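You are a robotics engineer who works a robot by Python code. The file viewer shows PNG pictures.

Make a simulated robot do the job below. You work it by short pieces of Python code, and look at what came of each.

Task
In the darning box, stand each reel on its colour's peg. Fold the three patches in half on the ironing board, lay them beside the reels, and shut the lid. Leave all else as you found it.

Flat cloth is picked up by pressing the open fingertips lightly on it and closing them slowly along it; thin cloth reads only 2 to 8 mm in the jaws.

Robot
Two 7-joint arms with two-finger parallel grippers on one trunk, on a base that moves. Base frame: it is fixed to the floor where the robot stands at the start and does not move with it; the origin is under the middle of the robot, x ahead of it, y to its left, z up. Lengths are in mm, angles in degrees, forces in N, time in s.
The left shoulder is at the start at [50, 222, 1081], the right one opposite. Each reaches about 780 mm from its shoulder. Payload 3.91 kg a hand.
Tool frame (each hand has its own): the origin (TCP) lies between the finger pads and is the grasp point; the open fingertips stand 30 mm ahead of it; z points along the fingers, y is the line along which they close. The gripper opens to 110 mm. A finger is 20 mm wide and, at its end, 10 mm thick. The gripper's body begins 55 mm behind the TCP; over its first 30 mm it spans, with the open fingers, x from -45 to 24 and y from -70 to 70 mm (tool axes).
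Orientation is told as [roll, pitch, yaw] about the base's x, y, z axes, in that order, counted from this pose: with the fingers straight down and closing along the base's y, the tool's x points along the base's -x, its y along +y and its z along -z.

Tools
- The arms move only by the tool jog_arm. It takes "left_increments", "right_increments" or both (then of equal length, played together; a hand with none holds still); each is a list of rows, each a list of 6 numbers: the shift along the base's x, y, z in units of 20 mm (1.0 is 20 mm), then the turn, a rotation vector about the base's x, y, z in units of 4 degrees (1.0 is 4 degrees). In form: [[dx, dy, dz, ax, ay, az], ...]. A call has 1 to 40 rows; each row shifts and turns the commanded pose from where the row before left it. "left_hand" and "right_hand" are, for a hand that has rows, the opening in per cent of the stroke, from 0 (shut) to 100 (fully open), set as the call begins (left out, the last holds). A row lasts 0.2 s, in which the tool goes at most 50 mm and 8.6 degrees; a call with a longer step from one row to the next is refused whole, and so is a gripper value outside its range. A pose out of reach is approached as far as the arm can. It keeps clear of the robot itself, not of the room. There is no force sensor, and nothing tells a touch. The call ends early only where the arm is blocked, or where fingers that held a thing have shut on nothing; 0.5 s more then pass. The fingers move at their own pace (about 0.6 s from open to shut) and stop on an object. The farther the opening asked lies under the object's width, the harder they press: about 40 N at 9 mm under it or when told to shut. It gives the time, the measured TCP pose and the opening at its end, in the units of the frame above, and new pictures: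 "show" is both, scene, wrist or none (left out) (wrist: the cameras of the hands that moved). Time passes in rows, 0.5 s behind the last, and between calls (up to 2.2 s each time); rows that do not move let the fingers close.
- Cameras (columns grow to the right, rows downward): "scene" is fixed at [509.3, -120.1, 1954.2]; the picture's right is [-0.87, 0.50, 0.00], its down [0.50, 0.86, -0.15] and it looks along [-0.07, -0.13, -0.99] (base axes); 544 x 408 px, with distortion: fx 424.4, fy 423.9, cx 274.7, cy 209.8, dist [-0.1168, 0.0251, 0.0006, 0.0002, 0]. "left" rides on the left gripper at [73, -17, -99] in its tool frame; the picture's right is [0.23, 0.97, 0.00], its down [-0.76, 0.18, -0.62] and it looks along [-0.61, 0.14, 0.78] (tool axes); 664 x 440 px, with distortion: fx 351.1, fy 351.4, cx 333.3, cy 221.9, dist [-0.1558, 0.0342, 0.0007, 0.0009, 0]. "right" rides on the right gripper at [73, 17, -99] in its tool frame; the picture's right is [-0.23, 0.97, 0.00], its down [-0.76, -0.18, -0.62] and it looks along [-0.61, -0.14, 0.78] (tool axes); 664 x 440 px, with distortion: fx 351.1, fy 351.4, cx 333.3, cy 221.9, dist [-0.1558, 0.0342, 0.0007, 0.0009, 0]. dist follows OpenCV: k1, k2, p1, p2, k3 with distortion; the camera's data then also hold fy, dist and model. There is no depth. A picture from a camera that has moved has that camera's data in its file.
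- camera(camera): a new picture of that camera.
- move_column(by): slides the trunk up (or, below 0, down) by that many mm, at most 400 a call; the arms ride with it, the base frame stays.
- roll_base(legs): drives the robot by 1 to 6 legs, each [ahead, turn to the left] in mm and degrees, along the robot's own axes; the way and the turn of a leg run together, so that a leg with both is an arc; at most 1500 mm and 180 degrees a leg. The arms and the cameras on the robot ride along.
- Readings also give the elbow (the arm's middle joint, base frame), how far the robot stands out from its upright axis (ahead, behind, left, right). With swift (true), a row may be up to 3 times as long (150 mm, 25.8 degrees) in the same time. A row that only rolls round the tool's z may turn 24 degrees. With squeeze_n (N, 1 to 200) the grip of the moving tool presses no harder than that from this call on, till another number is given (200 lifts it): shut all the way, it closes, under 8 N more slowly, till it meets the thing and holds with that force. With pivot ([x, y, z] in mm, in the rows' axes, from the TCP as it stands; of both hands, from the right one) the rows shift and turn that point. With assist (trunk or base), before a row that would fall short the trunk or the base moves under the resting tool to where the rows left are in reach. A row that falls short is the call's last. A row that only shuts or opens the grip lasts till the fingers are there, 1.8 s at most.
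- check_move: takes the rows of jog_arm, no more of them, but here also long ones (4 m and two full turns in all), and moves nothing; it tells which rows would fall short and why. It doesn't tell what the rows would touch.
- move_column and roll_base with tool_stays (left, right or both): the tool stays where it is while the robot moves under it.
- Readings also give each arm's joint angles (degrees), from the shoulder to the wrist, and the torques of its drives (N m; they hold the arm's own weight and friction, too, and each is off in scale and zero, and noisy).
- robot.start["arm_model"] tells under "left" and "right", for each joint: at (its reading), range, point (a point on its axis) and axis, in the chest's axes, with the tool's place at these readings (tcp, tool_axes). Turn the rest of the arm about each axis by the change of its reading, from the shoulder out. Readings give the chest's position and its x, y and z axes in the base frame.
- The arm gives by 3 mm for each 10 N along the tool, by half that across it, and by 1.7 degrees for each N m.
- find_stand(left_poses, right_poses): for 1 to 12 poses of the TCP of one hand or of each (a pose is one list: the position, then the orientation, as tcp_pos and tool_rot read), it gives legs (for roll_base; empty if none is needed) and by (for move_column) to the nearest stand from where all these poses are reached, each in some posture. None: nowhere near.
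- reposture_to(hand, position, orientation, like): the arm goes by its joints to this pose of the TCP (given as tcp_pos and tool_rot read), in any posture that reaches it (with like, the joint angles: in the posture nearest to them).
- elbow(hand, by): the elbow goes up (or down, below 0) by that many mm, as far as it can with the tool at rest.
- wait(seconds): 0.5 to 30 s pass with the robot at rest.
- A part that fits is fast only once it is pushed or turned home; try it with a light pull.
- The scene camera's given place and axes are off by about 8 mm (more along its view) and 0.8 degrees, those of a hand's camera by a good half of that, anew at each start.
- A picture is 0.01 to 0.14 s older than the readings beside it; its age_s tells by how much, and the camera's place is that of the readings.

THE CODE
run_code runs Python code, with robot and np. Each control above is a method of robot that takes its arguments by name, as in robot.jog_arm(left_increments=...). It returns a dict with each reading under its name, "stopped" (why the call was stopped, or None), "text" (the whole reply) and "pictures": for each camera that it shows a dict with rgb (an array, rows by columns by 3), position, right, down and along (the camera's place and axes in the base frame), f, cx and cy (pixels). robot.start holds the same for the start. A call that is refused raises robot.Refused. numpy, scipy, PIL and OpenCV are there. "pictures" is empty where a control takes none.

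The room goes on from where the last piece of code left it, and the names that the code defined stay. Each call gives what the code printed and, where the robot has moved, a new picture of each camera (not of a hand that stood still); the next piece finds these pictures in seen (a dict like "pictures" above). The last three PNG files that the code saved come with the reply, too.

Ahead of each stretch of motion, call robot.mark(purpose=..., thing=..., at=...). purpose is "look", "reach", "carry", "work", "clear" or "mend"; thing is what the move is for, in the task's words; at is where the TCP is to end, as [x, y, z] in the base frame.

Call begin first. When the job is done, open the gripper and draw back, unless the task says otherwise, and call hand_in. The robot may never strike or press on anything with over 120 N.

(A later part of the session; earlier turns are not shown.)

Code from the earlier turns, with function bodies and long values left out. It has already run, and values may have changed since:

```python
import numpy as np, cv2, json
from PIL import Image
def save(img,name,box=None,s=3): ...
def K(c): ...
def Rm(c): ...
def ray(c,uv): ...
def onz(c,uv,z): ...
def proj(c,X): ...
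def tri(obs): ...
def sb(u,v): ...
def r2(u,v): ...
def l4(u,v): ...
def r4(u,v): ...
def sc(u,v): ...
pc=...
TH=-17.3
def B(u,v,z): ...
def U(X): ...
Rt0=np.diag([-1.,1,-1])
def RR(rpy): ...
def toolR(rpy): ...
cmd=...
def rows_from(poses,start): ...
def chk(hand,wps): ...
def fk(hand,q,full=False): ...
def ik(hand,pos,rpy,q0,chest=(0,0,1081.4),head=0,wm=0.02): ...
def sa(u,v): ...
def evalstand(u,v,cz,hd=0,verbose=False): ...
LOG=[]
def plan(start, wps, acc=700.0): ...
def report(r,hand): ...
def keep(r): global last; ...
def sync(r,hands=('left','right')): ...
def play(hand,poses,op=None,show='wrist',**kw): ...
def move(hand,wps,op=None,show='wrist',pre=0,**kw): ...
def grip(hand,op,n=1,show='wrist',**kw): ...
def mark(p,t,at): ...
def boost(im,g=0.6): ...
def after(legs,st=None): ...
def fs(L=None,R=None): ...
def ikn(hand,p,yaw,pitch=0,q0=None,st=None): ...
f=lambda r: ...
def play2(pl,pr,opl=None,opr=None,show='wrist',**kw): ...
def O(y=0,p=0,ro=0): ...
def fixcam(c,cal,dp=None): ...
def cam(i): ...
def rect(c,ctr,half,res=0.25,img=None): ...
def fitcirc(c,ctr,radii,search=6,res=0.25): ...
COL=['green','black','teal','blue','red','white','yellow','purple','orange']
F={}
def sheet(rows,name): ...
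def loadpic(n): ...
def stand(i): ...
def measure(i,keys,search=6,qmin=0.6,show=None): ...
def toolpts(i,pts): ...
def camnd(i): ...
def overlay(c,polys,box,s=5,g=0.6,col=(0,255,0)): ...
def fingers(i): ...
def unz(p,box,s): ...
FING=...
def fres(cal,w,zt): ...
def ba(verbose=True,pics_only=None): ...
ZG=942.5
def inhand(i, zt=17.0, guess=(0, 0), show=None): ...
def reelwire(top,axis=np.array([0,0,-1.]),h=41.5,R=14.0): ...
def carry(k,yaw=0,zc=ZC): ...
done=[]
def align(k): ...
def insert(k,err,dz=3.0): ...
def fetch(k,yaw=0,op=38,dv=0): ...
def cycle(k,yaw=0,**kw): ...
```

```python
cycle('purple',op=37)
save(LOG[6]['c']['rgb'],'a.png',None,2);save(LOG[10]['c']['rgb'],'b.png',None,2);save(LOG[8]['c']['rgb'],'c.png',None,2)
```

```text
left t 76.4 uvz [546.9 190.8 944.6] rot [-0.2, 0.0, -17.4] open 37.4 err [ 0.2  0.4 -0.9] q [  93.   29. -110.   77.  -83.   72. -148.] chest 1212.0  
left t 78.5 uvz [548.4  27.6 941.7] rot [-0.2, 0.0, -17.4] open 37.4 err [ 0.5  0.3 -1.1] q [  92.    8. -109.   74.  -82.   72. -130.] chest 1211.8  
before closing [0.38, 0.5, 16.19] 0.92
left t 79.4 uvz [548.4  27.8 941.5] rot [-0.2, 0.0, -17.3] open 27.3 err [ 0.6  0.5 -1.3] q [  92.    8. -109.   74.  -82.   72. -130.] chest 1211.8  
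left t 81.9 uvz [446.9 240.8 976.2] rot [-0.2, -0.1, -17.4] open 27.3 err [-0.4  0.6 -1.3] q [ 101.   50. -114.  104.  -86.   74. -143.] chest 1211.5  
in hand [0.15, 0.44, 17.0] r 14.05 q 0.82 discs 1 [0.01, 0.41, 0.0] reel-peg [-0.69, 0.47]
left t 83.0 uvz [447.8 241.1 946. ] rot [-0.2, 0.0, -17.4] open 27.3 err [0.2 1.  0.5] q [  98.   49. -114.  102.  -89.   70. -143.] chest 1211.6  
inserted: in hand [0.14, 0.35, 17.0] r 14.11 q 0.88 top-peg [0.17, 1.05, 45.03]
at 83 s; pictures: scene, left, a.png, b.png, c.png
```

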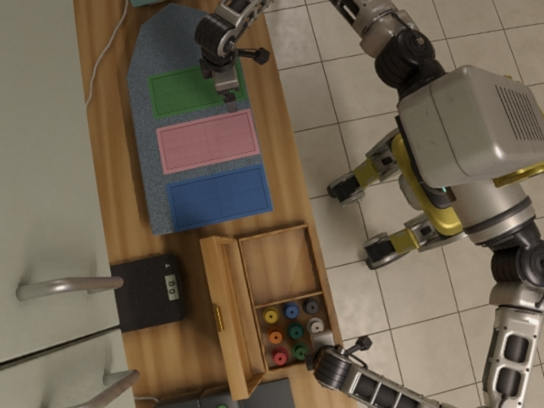

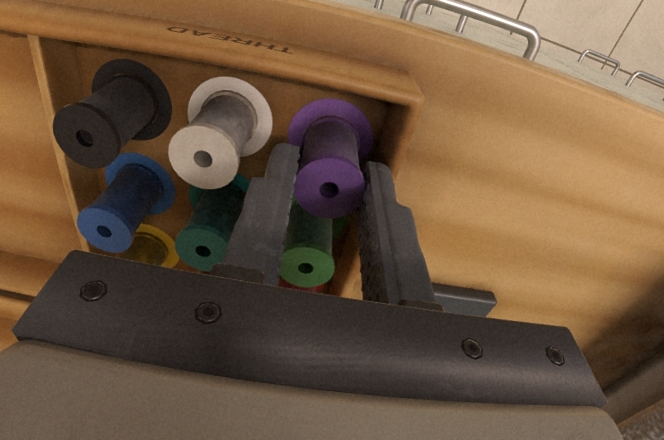

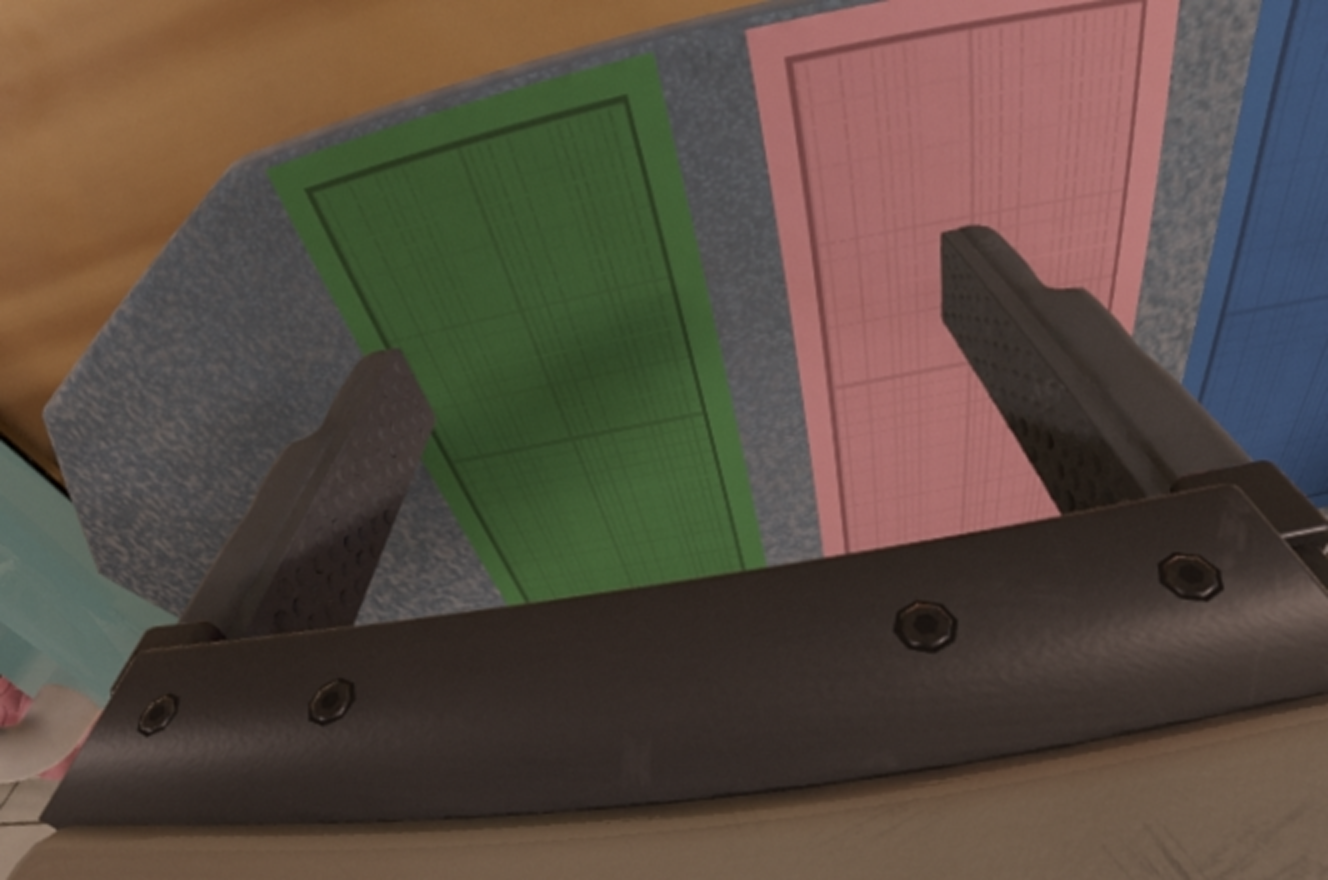

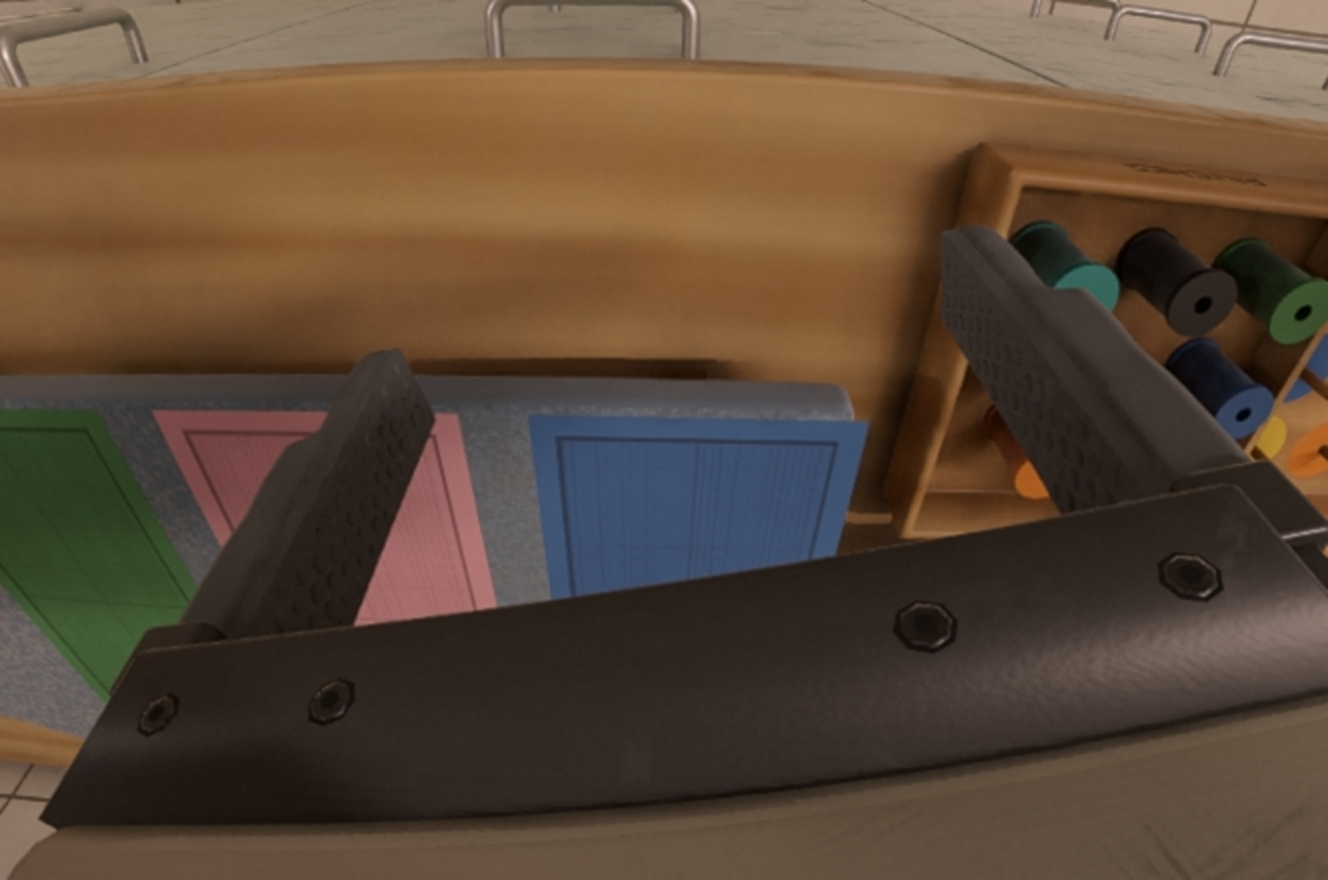

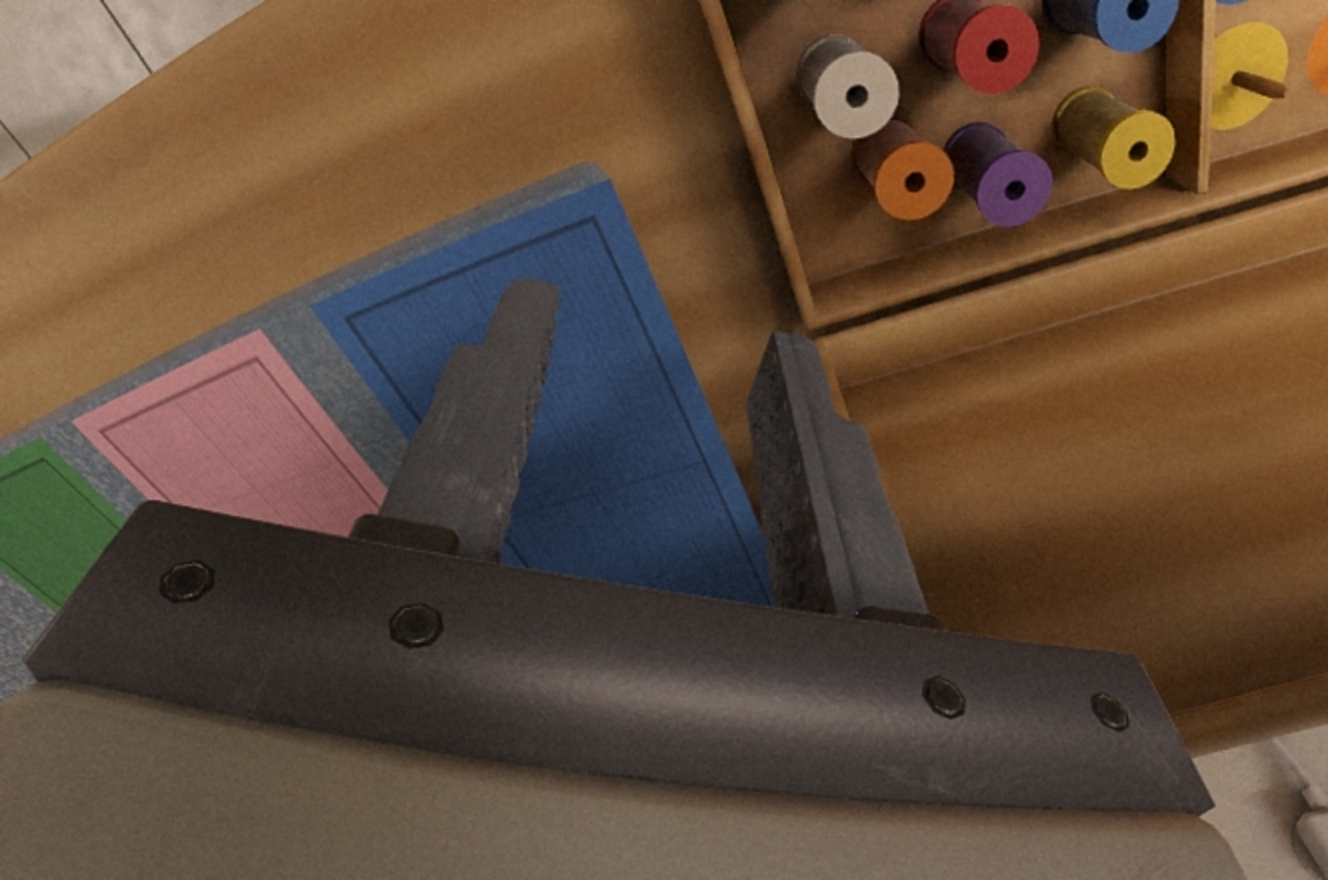

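```python
FING+= [(6,1,1,np.array(r2(941,233))),(6,-1,1,np.array(r2(942,317))),(6,1,-1,np.array(r2(400,349))),(6,-1,-1,np.array(r2(435,418)))]
ba()
C={'g_nr':[(6,r2(267,171)),(0,sc(643,283))],'g_nl':[(6,r2(655,54)),(10,r2(99,410)),(8,r2(36,438))],'p_nr':[(6,r2(746,31)),(10,r2(153,410)),(8,r2(72,422))],
   'p_nl':[(10,r2(457,414)),(8,r2(261,329)),(1,r2(222,541))],'b_nr':[(10,r2(528,415)),(8,r2(311,305))],'b_nl':[(10,r2(867,422)),(8,r2(611,180)),(1,r2(547,562))]}
for k,v in C.items():
    X,e=tri([(cam(i),p) for i,p in v]);print(k,U(X),np.round(e,1))
for k,v in pc.items(): print(k,[U(onz(cam(0),sc(*p),954)).round(1).tolist()[:2] for p in v])
print('board',[U(onz(cam(0),sc(*p),953)).round().tolist()[:2] for p in ((215,1172),(85,390),(645,265),(305,15))])
```

```text
left [2.57, -2.26, -0.99, -0.1, -0.31, -0.19] +- [0.24, 0.42, 0.59, 0.09, 0.07, 0.08]
right [-0.74, 0.62, 7.37, -0.15, 0.08, 0.14] +- [0.45, 0.54, 0.56, 0.16, 0.14, 0.1]
scene [2.25, 2.37, 3.99, -0.15, 0.21, -0.28] +- [4.29, 4.11, 3.09, 0.24, 0.24, 0.14]
stand {0: array([-0.1,  0.3, -0. ]), 1: array([ 0.6, -0. ,  0. ]), 2: array([0., 0., 0.])} z,w,tip [883.6 925.1   9.2  29.9] [0.8 0.8 0.1 0.5] [ 1.   0.7 -2.1  0.1 -1.2  1.6 -0.   0.4 -0.2 -0.8  1.3 -0.7  1.1 -1.  -0.2 -0.2 -0.3  0.2 -0.2 -0.2  0.6 -0.  -0.3 -0.2]
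0 scene 18 rms 0.16 max 0.34 d_purple 
1 right 5 rms 0.12 max 0.20 r_black [-0.0, 0.08, 0.07, 0.02, -0.01, 0.0]
2 left 6 rms 0.04 max 0.05 d_purple [-0.03, -0.02, 0.01, -0.0, 0.01, -0.01]
3 left 7 rms 0.05 max 0.08 d_white [0.02, 0.0, 0.03, -0.02, -0.03, 0.0]
7 left 16 rms 0.06 max 0.10 r_black [-0.05, -0.08, 0.01, -0.0, -0.01, -0.02]
8 left 7 rms 0.06 max 0.10 r_yellow [0.09, -0.01, -0.17, -0.03, 0.03, 0.03]
9 left 12 rms 0.08 max 0.23 d_white [-0.1, 0.12, 0.2, 0.02, 0.0, -0.01]
10 right 3 rms 0.04 max 0.05 r_blue [0.07, 0.01, 0.02, 0.0, -0.02, -0.0]
11 left 11 rms 0.05 max 0.09 d_purple [0.01, -0.11, -0.16, 0.01, 0.01, -0.02]
green [448.   75.2 925.1] [497.6 240.5 883.6]
black [448.   27.2 925.1] [447.7 140.2 883.6]
teal [449.8 -24.4 925.1] [497.7 190.3 883.6]
blue [498.1  75.3 925.1] [497.8 140.3 883.6]
red [498.2  27.2 925.1] [547.8 240.6 883.6]
white [498.3 -20.9 925.1] [447.7 190.3 883.6]
yellow [547.3  74.1 925.1] [548.  140.4 883.6]
purple [548.2  27.2 925.1] [447.6 240.4 883.6]
orange [533.8  -7.9 925.1] [547.9 190.5 883.6]
g_nr [ 489.5 -507.5  958.5] [0.2 0.2]
g_nl [ 489.8 -393.   950.7] [0.6 1.1 1.1]
p_nr [ 490.3 -368.5  949.4] [0.1 0.1 0.2]
p_nl [ 490.5 -248.4  949. ] [0.4 0.3 0.7]
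b_nr [ 490.1 -223.4  949.1] [0.2 0.2]
b_nl [ 490.7 -103.6  948.2] [0.2 0.2 0.2]
green [[489.5, -509.9], [490.6, -391.1], [726.9, -389.8], [727.7, -509.0]]
pink [[489.4, -365.3], [490.0, -246.4], [727.8, -245.0], [727.8, -365.8]]
blue [[489.2, -220.5], [488.2, -104.2], [726.6, -102.9], [727.0, -221.5]]
board [[780.0, -109.0], [780.0, -518.0], [486.0, -520.0], [634.0, -707.0]]
at 83 s; pictures: none, as the robot has not moved
```

```python
print(chk('right',[(B(610,-453,1000),[0,0,TH-90]),(B(610,-453,977),[0,0,TH-90]),(B(610,-453,1095),[0,0,TH-90]),(B(715,-453,985),[0,0,TH-90]),(B(610,-308,1000),[0,0,TH-90]),(B(715,-163,985),[0,0,TH-90]),(B(430,27,1050),[0,0,TH-90]),(B(535,27,920),[0,0,TH-90])]))
p=U(cmd['left'][0]);mark('clear','purple reel',B(400,290,1050))
grip('left',38,show='none')
mark('reach','green patch',B(610,-453,990))
pl=plan(cmd['left'],[(B(p[0],p[1],1000),O(0),140,25),(B(400,290,1050),O(0),200)])
pr=plan(cmd['right'],[(B(610,-453,1020),O(-85),210,25),(B(610,-453,990),O(-90),90)])
r=play2(pl,pr,opr=46)
def grid(v0,z=949): return [np.array([B(490,v0-60,z),B(730,v0-60,z),B(730,v0+60,z),B(490,v0+60,z),B(490,v0-60,z)]),np.array([B(610,v0-60,z),B(610,v0+60,z)]),np.array([B(490,v0,z),B(730,v0,z)])]
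iR=max(j for j,e in enumerate(LOG) if e['cam']=='right')
Image.fromarray(overlay(camnd(iR),grid(-453)+fingers(iR),(0,0,664,440),2,0.7,(255,255,0))).save('a.png')
iL=max(j for j,e in enumerate(LOG) if e['cam']=='left')
for k in COL:
    o=fitcirc(camnd(iL),np.r_[F['d_'+k][:2],925.1],[14,3.55],3)
    if o: print(k,np.round(o['X'][:2]-F['d_'+k][:2],1),round(o['q'],2))
```

```text
every row is in reach
left t 83.6 uvz [447.9 240.6 945.9] rot [-0.1, -0.1, -17.4] open 38.1 err [0.2 0.5 0.4] q [  98.   49. -114.  103.  -89.   71. -143.] chest 1211.5  
left t 86.8 uvz [ 400.4  290.3 1049.2] rot [-0.1, -0.1, -17.4] open 38.1 err [ 0.5  0.2 -0.8] q [ 111.   64. -111.  111.  -82.   85. -150.] chest 1214.6  
right t 86.8 uvz [ 610.4 -452.6  989.4] rot [-0.2, 0.1, -107.1] open 45.8 err [ 0.5  0.3 -0.6] q [  95.   77. -103.   87.  -88.   82.  -66.] chest 1214.6  
green [ 2.5 -1. ] 0.51
black [-0.4  0.8] 0.84
teal [ 0.3 -0.2] 0.88
blue [-0.6  0.4] 0.86
red [0.9 3.3] 0.31
white [-0.5  0. ] 1.0
yellow [-0.1 -0.1] 0.92
purple [-0.1  0.7] 0.86
orange [-0.6  0.2] 0.96
at 87 s; pictures: scene, right, left, a.png
```

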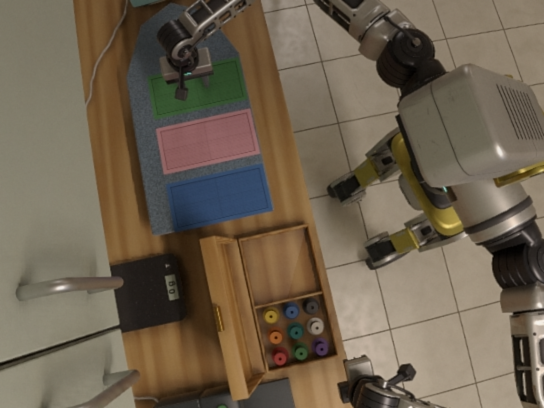

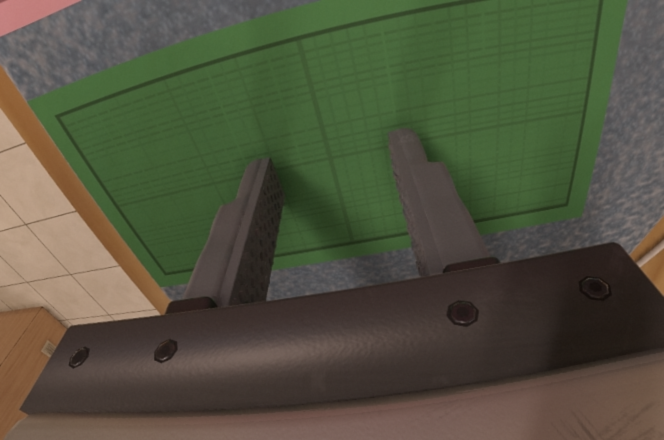

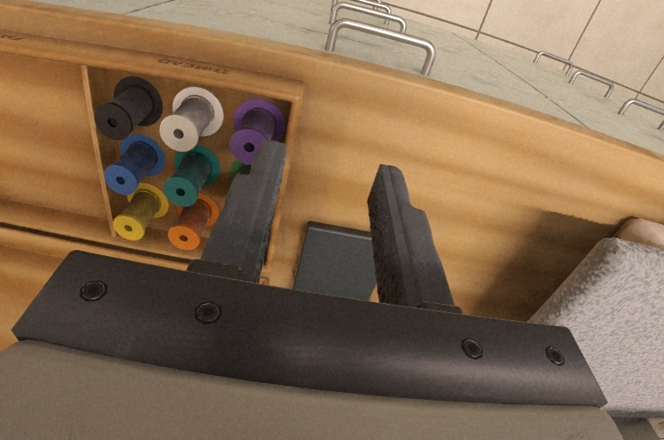

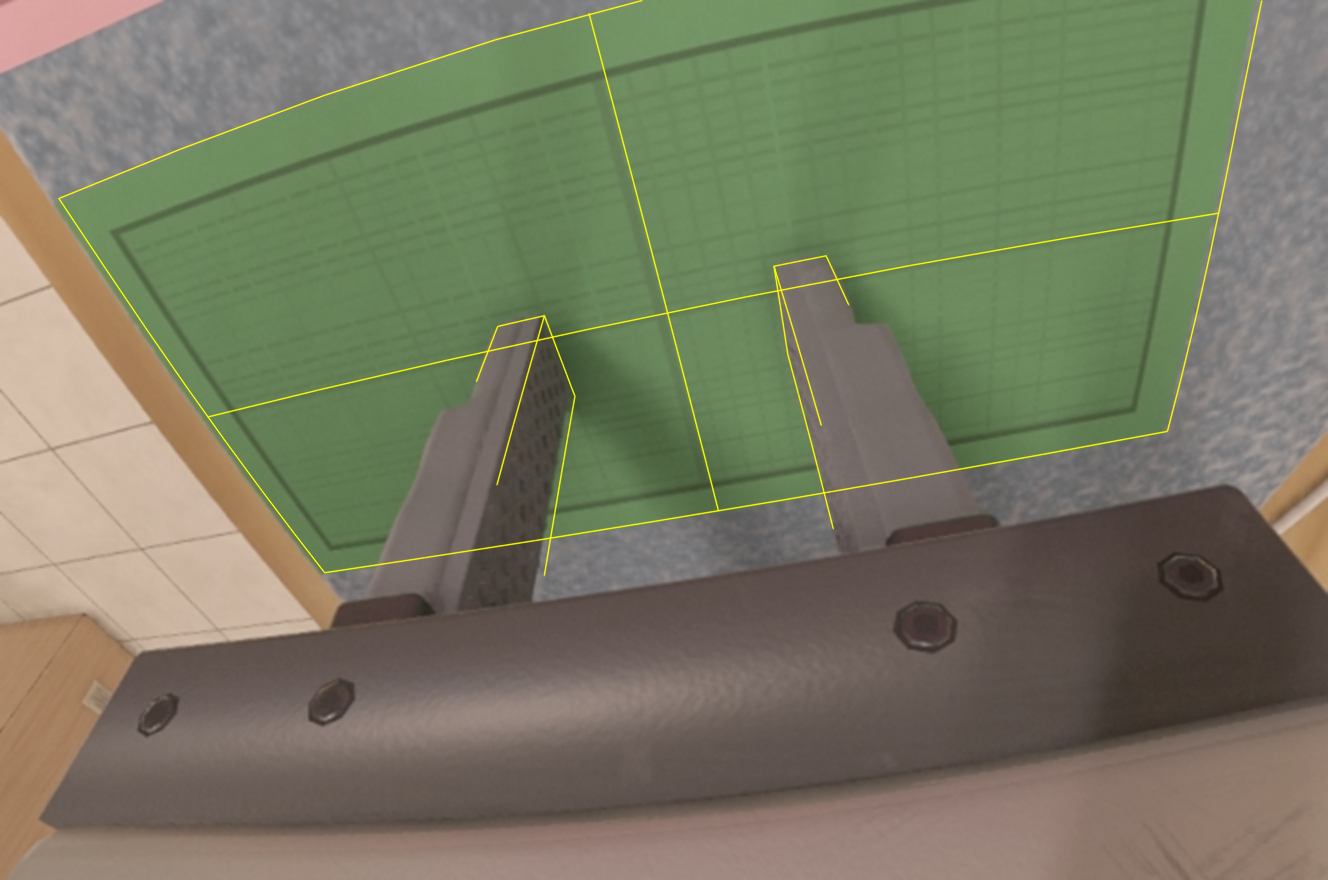

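```python
mark('reach','green patch',B(609.3,-453,977.5))
r=move('right',[(B(609.0,-453.2,977.3),O(-90),35)],show='none')
print(r['right_joint torques'])
r=grip('right',0,squeeze_n=20)
save(boost(r['pictures']['right']['rgb'],.8),'a.png',None,2)
```

```text
right t 87.8 uvz [ 609.5 -452.8  982.8] rot [0.1, 0.0, -107.4] open 45.8 err [0.6 0.2 5.5] q [  98.   77. -108.   87.  -88.   80.  -65.] chest 1214.3  
[5.23, -1.34, 2.25, 0.03, 0.4, -0.45, 0.13]
right t 89.9 uvz [ 608.8 -452.2  982.7] rot [0.2, 0.1, -107.1] open 1.8 err [0.1 1.  5.4] q [  98.   77. -108.   87.  -88.   80.  -66.] chest 1214.0
at 90 s; pictures: scene, right, a.png
```

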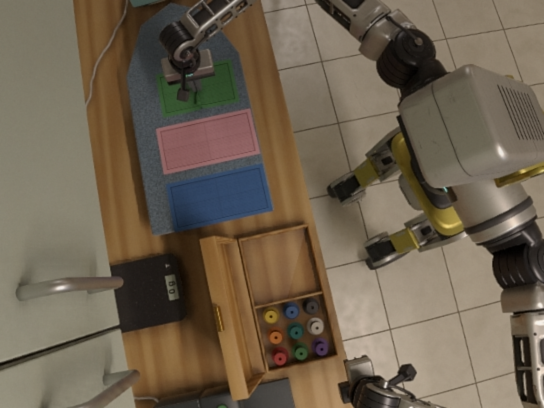

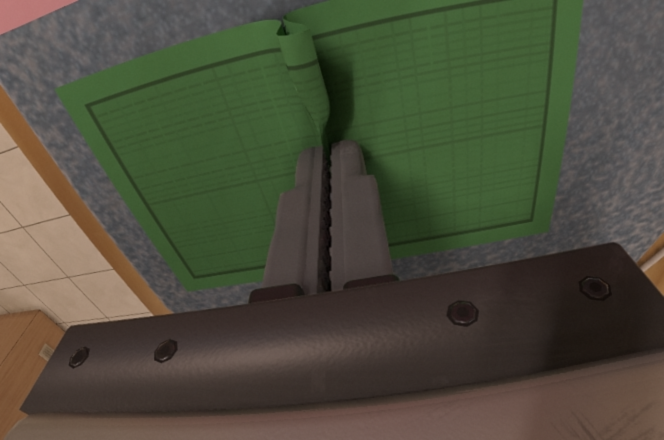

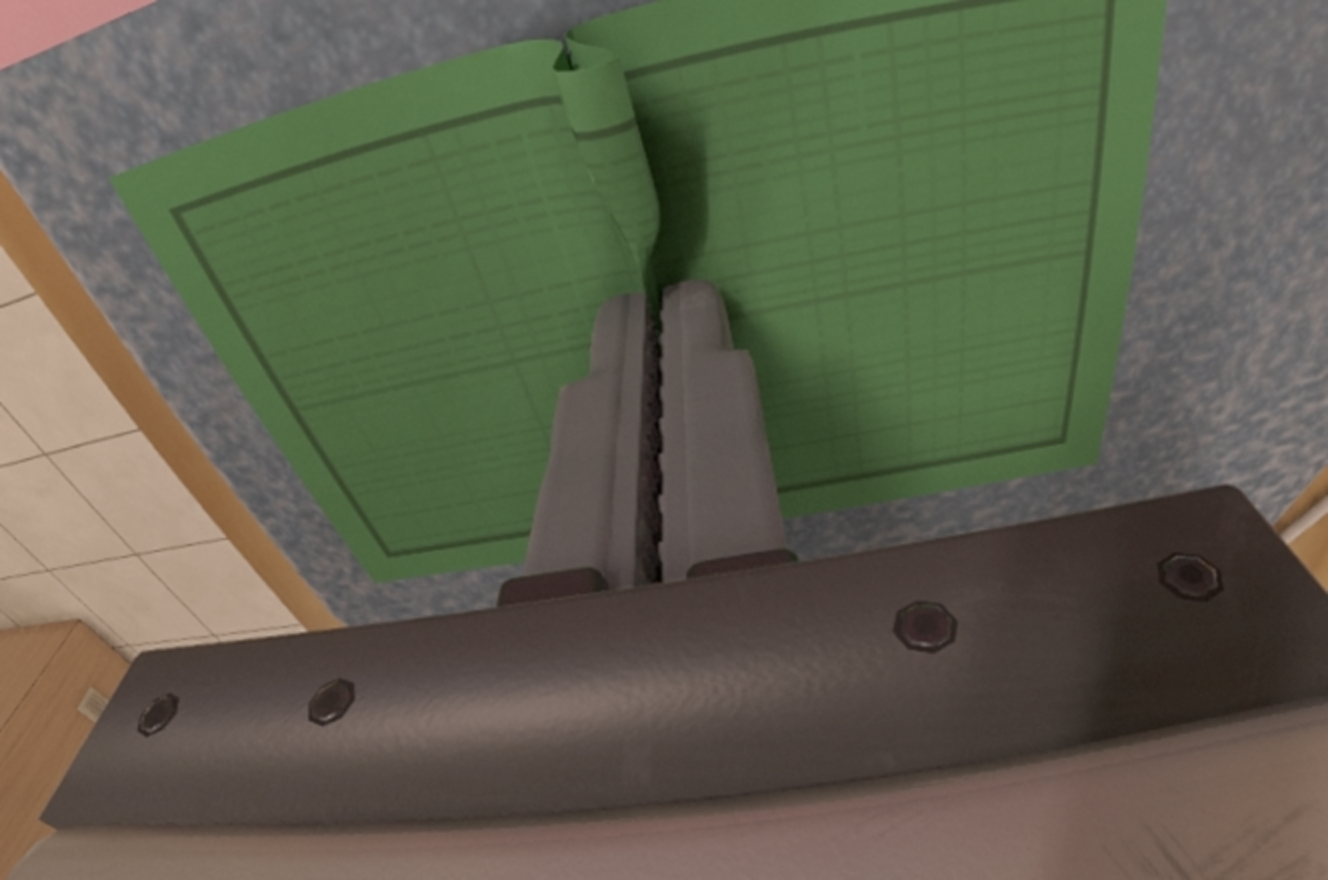

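```python
def lastpic(h): return max(j for j,e in enumerate(LOG) if e['cam']==h)
c=camnd(lastpic('right'));print([U(onz(c,r2(*p),949)).round(1).tolist()[:2] for p in ((112,182),(372,581),(1095,463),(1166,0))])
mark('work','fold the green patch',B(635,-453,1082))
r=move('right',[(B(611,-453.2,1010),O(-90),90,20),(B(635,-453.2,1082),O(-90),90)])
save(boost(r['pictures']['right']['rgb'],.8),'a.png',None,2)
s=robot.camera(camera='scene');save(s['pictures']['scene']['rgb'],'b.png',(120,0,280,160),6)
```

```text
[[510.3, -393.0], [508.8, -511.5], [706.0, -513.0], [706.4, -407.3]]
right t 91.7 uvz [ 634.5 -453.  1082. ] rot [0.0, 0.1, -107.1] open 1.8 err [-0.4  0.3  0. ] q [ 106.   72. -101.   79.  -86.   96.  -69.] chest 1214.0
at 92 s; pictures: scene, right, a.png, b.png
```

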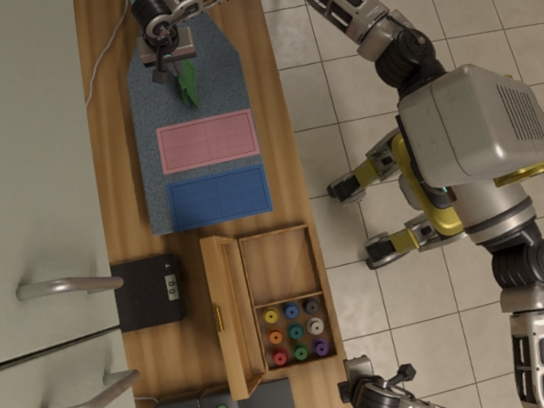

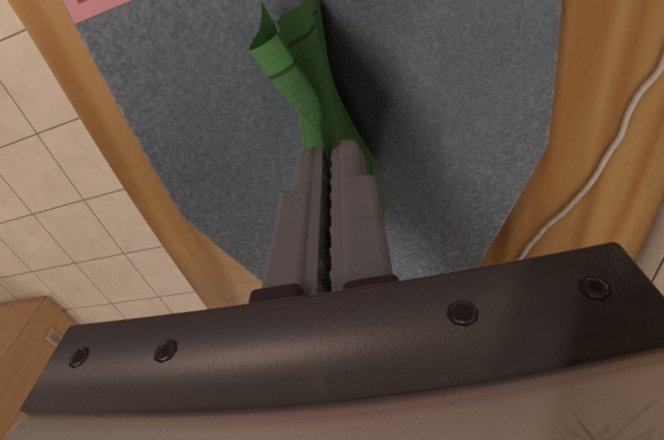

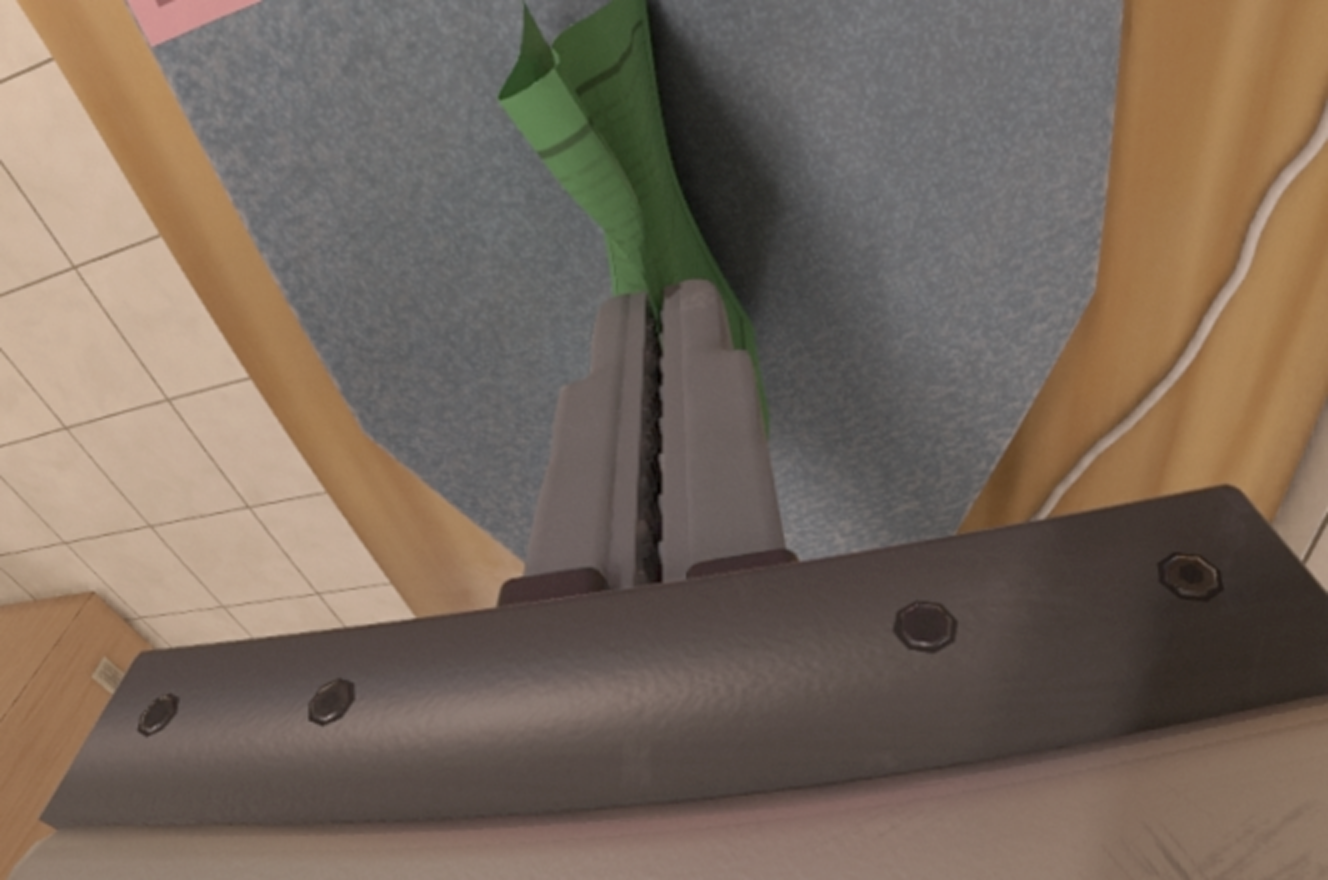

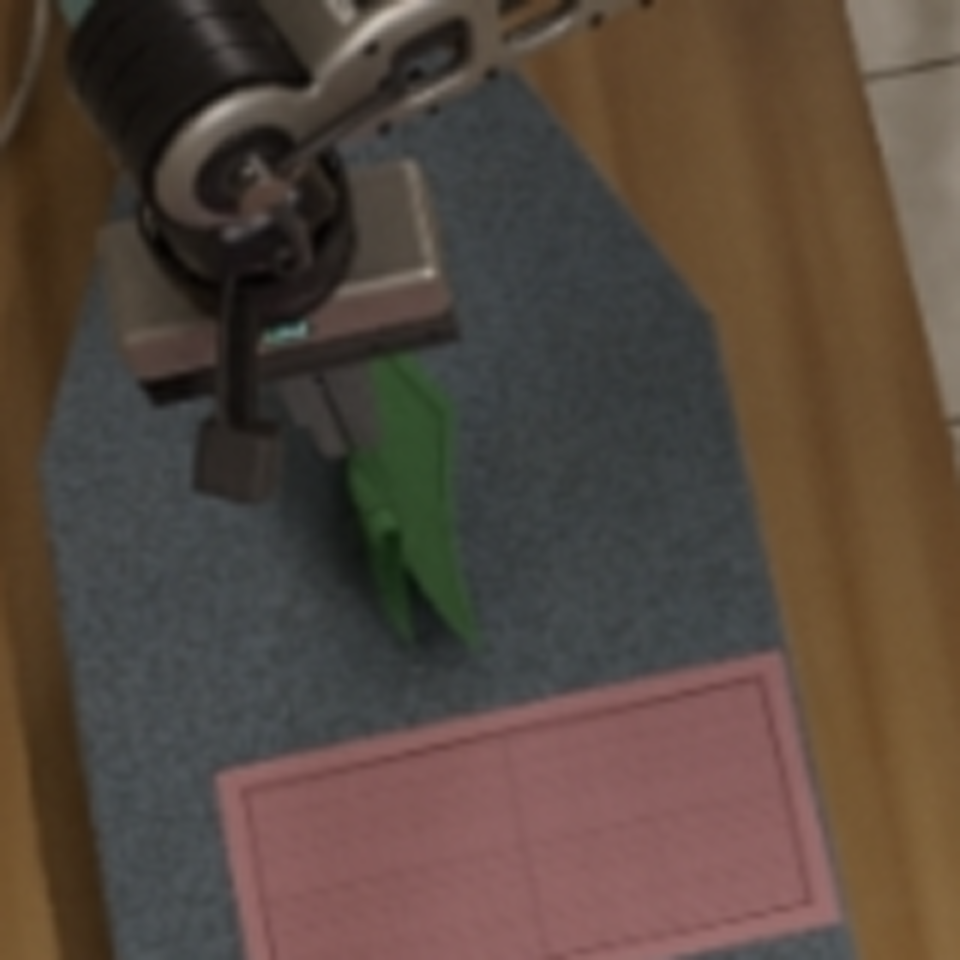

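```python
def TP(u,v,z,R_):
    return B(u,v,z)-30*(R_.as_matrix()@Rt0)[:,2]
def W(u,v,z,y,p,sp,bl=0):
    R_=O(y,p);return (TP(u,v,z,R_),R_,sp,bl)
def chkw(hand,wps):
    rows=rows_from(plan(cmd[hand],wps),cmd[hand]);return robot.check_move(**{hand+'_increments':rows})['text']
def views(box=(120,0,280,160),s=6):
    save(boost(LOG[lastpic('right')]['c']['rgb'],.8),'a.png',None,2)
    r=robot.camera(camera='scene');save(boost(r['pictures']['scene']['rgb'],.8),'b.png',box,s);return r['pictures']['scene']
v0=-453.2
wps=[W(603,v0,1042,-90,-3,80,15),W(562,v0,1002,-90,-17,90,20),W(530,v0,967,-90,-30,80)]
print(chkw('right',wps))
mark('work','fold the green patch',wps[-1][0])
r=move('right',wps);views();
```

```text
every row is in reach
right t 95.3 uvz [ 514.6 -453.2  993.3] rot [30.0, -0.1, -107.3] open 1.8 err [-0.3  0.1  0.3] q [ 104.  112. -112.  130. -119.   62.  -51.] chest 1211.8
at 96 s; pictures: scene, right, a.png, b.png
```

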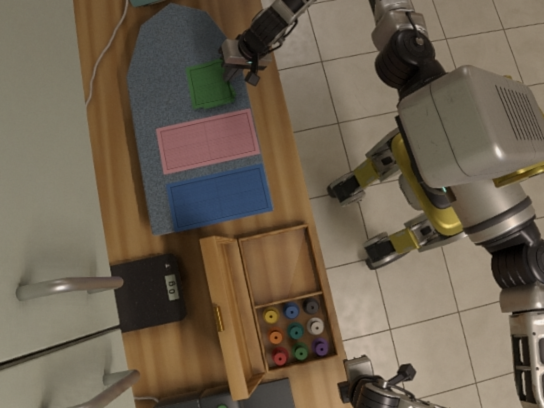

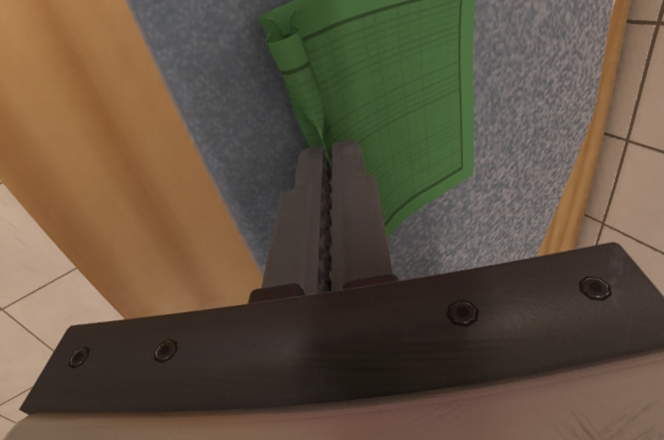

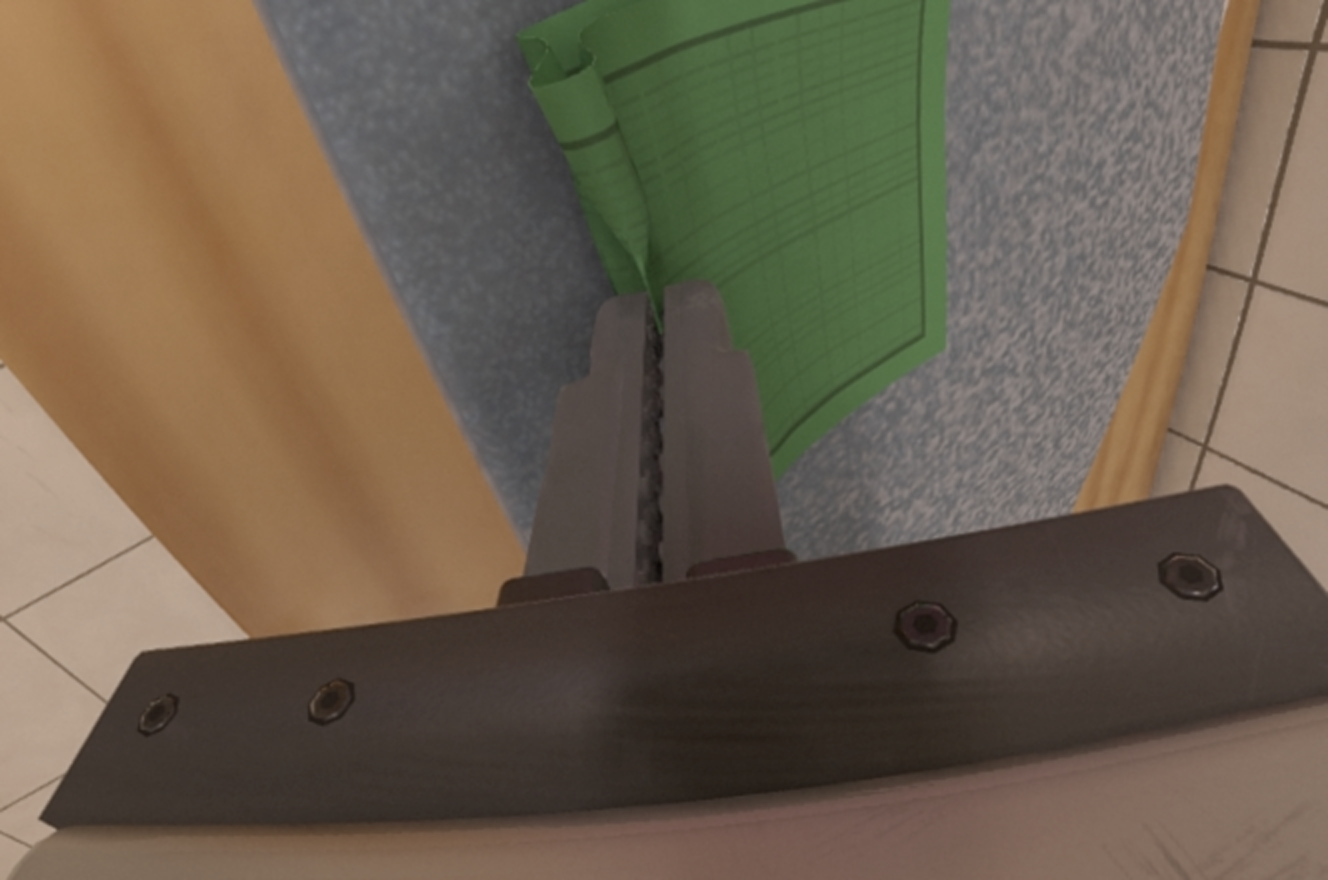

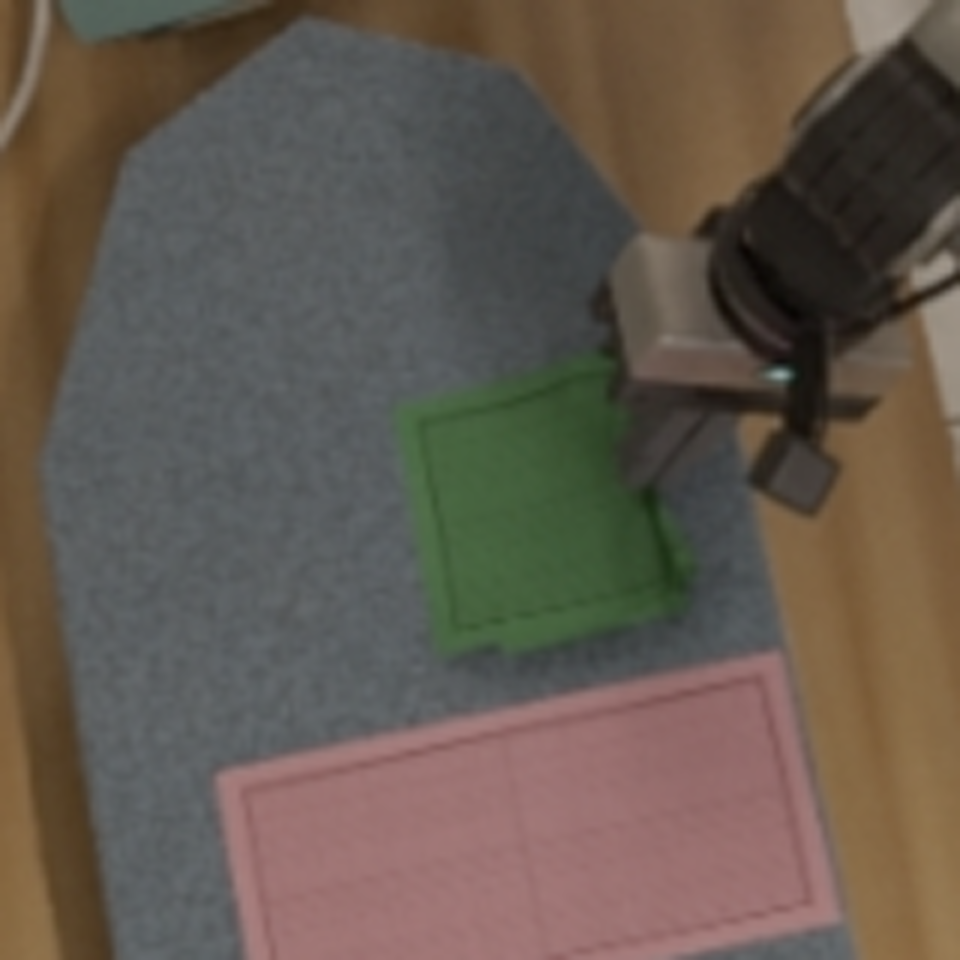

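```python
def sv(p,z=951,box=(120,0),s=6): return U(onz(cam(0),unz(p,box,s),z)).round(1)
for p in ((393,412),(445,657),(505,660),(690,607)): print(p,sv(p))
c=camnd(lastpic('right'));print([U(onz(c,r2(*p),951)).round(1) for p in ((945,349),(948,0),(517,35))])
acc=np.mean([robot.camera(camera='scene')['pictures']['scene']['rgb'].astype(float) for _ in range(4)],0).astype(np.uint8)
save(boost(acc,.7),'a.png',(175,50,250,120),14)
save(boost(LOG[lastpic('right')]['c']['rgb'],.7),'b.png',(230,0,400,170),6)
```

```text
(393, 412) [ 628.3 -509.2  951. ]
(445, 657) [ 626.2 -394.8  951. ]
(505, 660) [ 602.  -387.9  951. ]
(690, 607) [ 522.4 -393.7  951. ]
[array([ 627.1, -512.4,  951. ]), array([ 631.2, -412.4,  951. ]), array([ 524. , -393.9,  951. ])]
at 97 s; pictures: a.png, b.png
```

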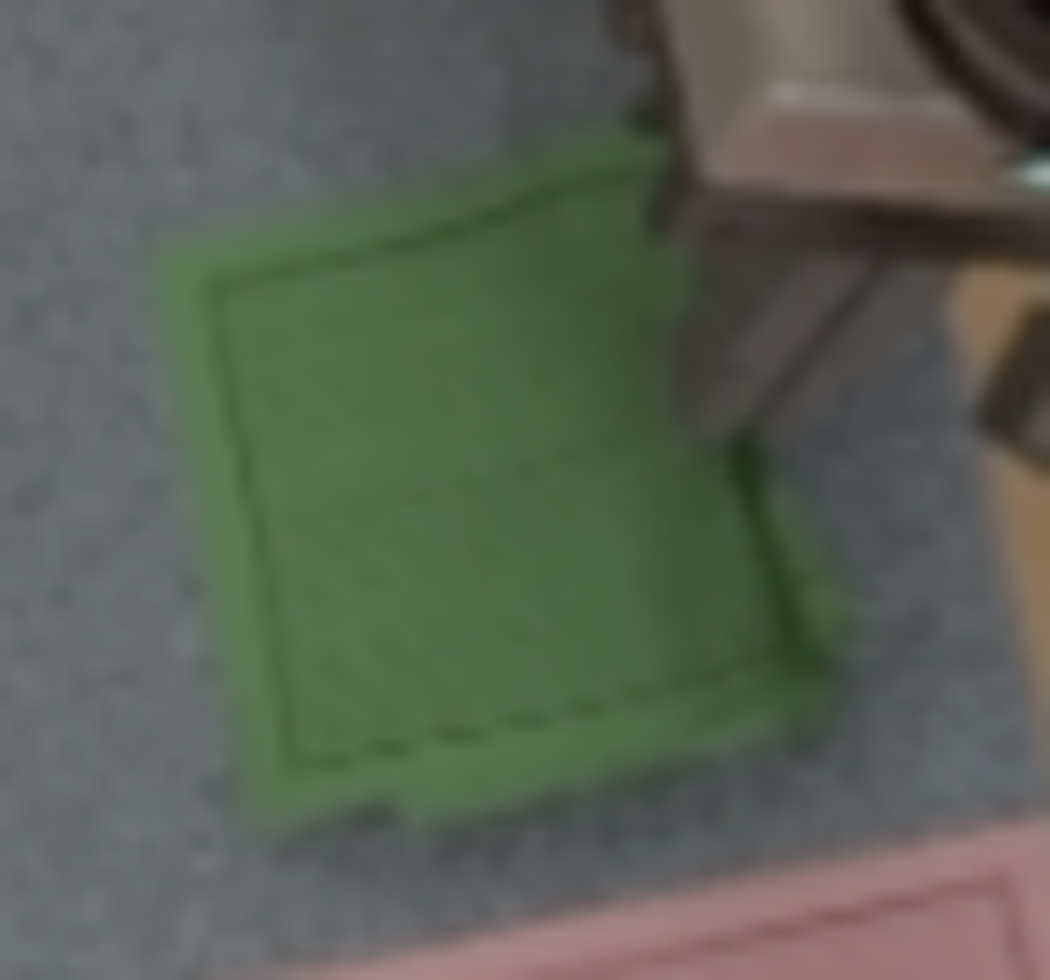

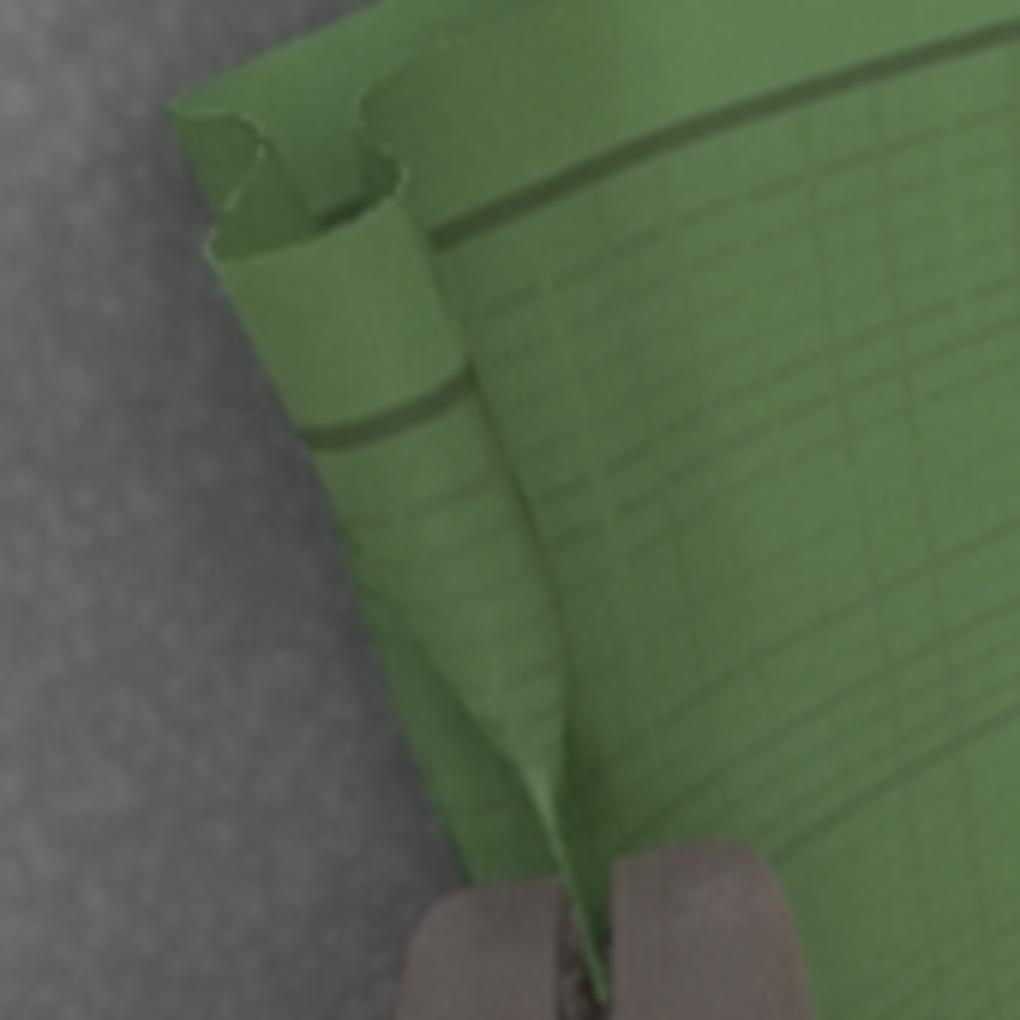

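```python
wps=[W(507,v0,967,-90,-30,40)]
print(chkw('right',wps));mark('work','fold the green patch',wps[-1][0])
r=move('right',wps)
def avgscene(n=4):
    return np.mean([robot.camera(camera='scene')['pictures']['scene']['rgb'].astype(float) for _ in range(n)],0).astype(np.uint8)
save(boost(avgscene(),.7),'a.png',(175,50,260,120),12)
save(boost(LOG[lastpic('right')]['c']['rgb'],.7),'b.png',(200,0,520,260),4)
```

```text
every row is in reach
right t 98.2 uvz [ 492.4 -453.1  993.4] rot [30.0, -0.1, -107.3] open 1.8 err [0.4 0.  0.4] q [ 104.  117. -113.  134. -119.   63.  -52.] chest 1212.0
at 99 s; pictures: scene, right, a.png, b.png
```

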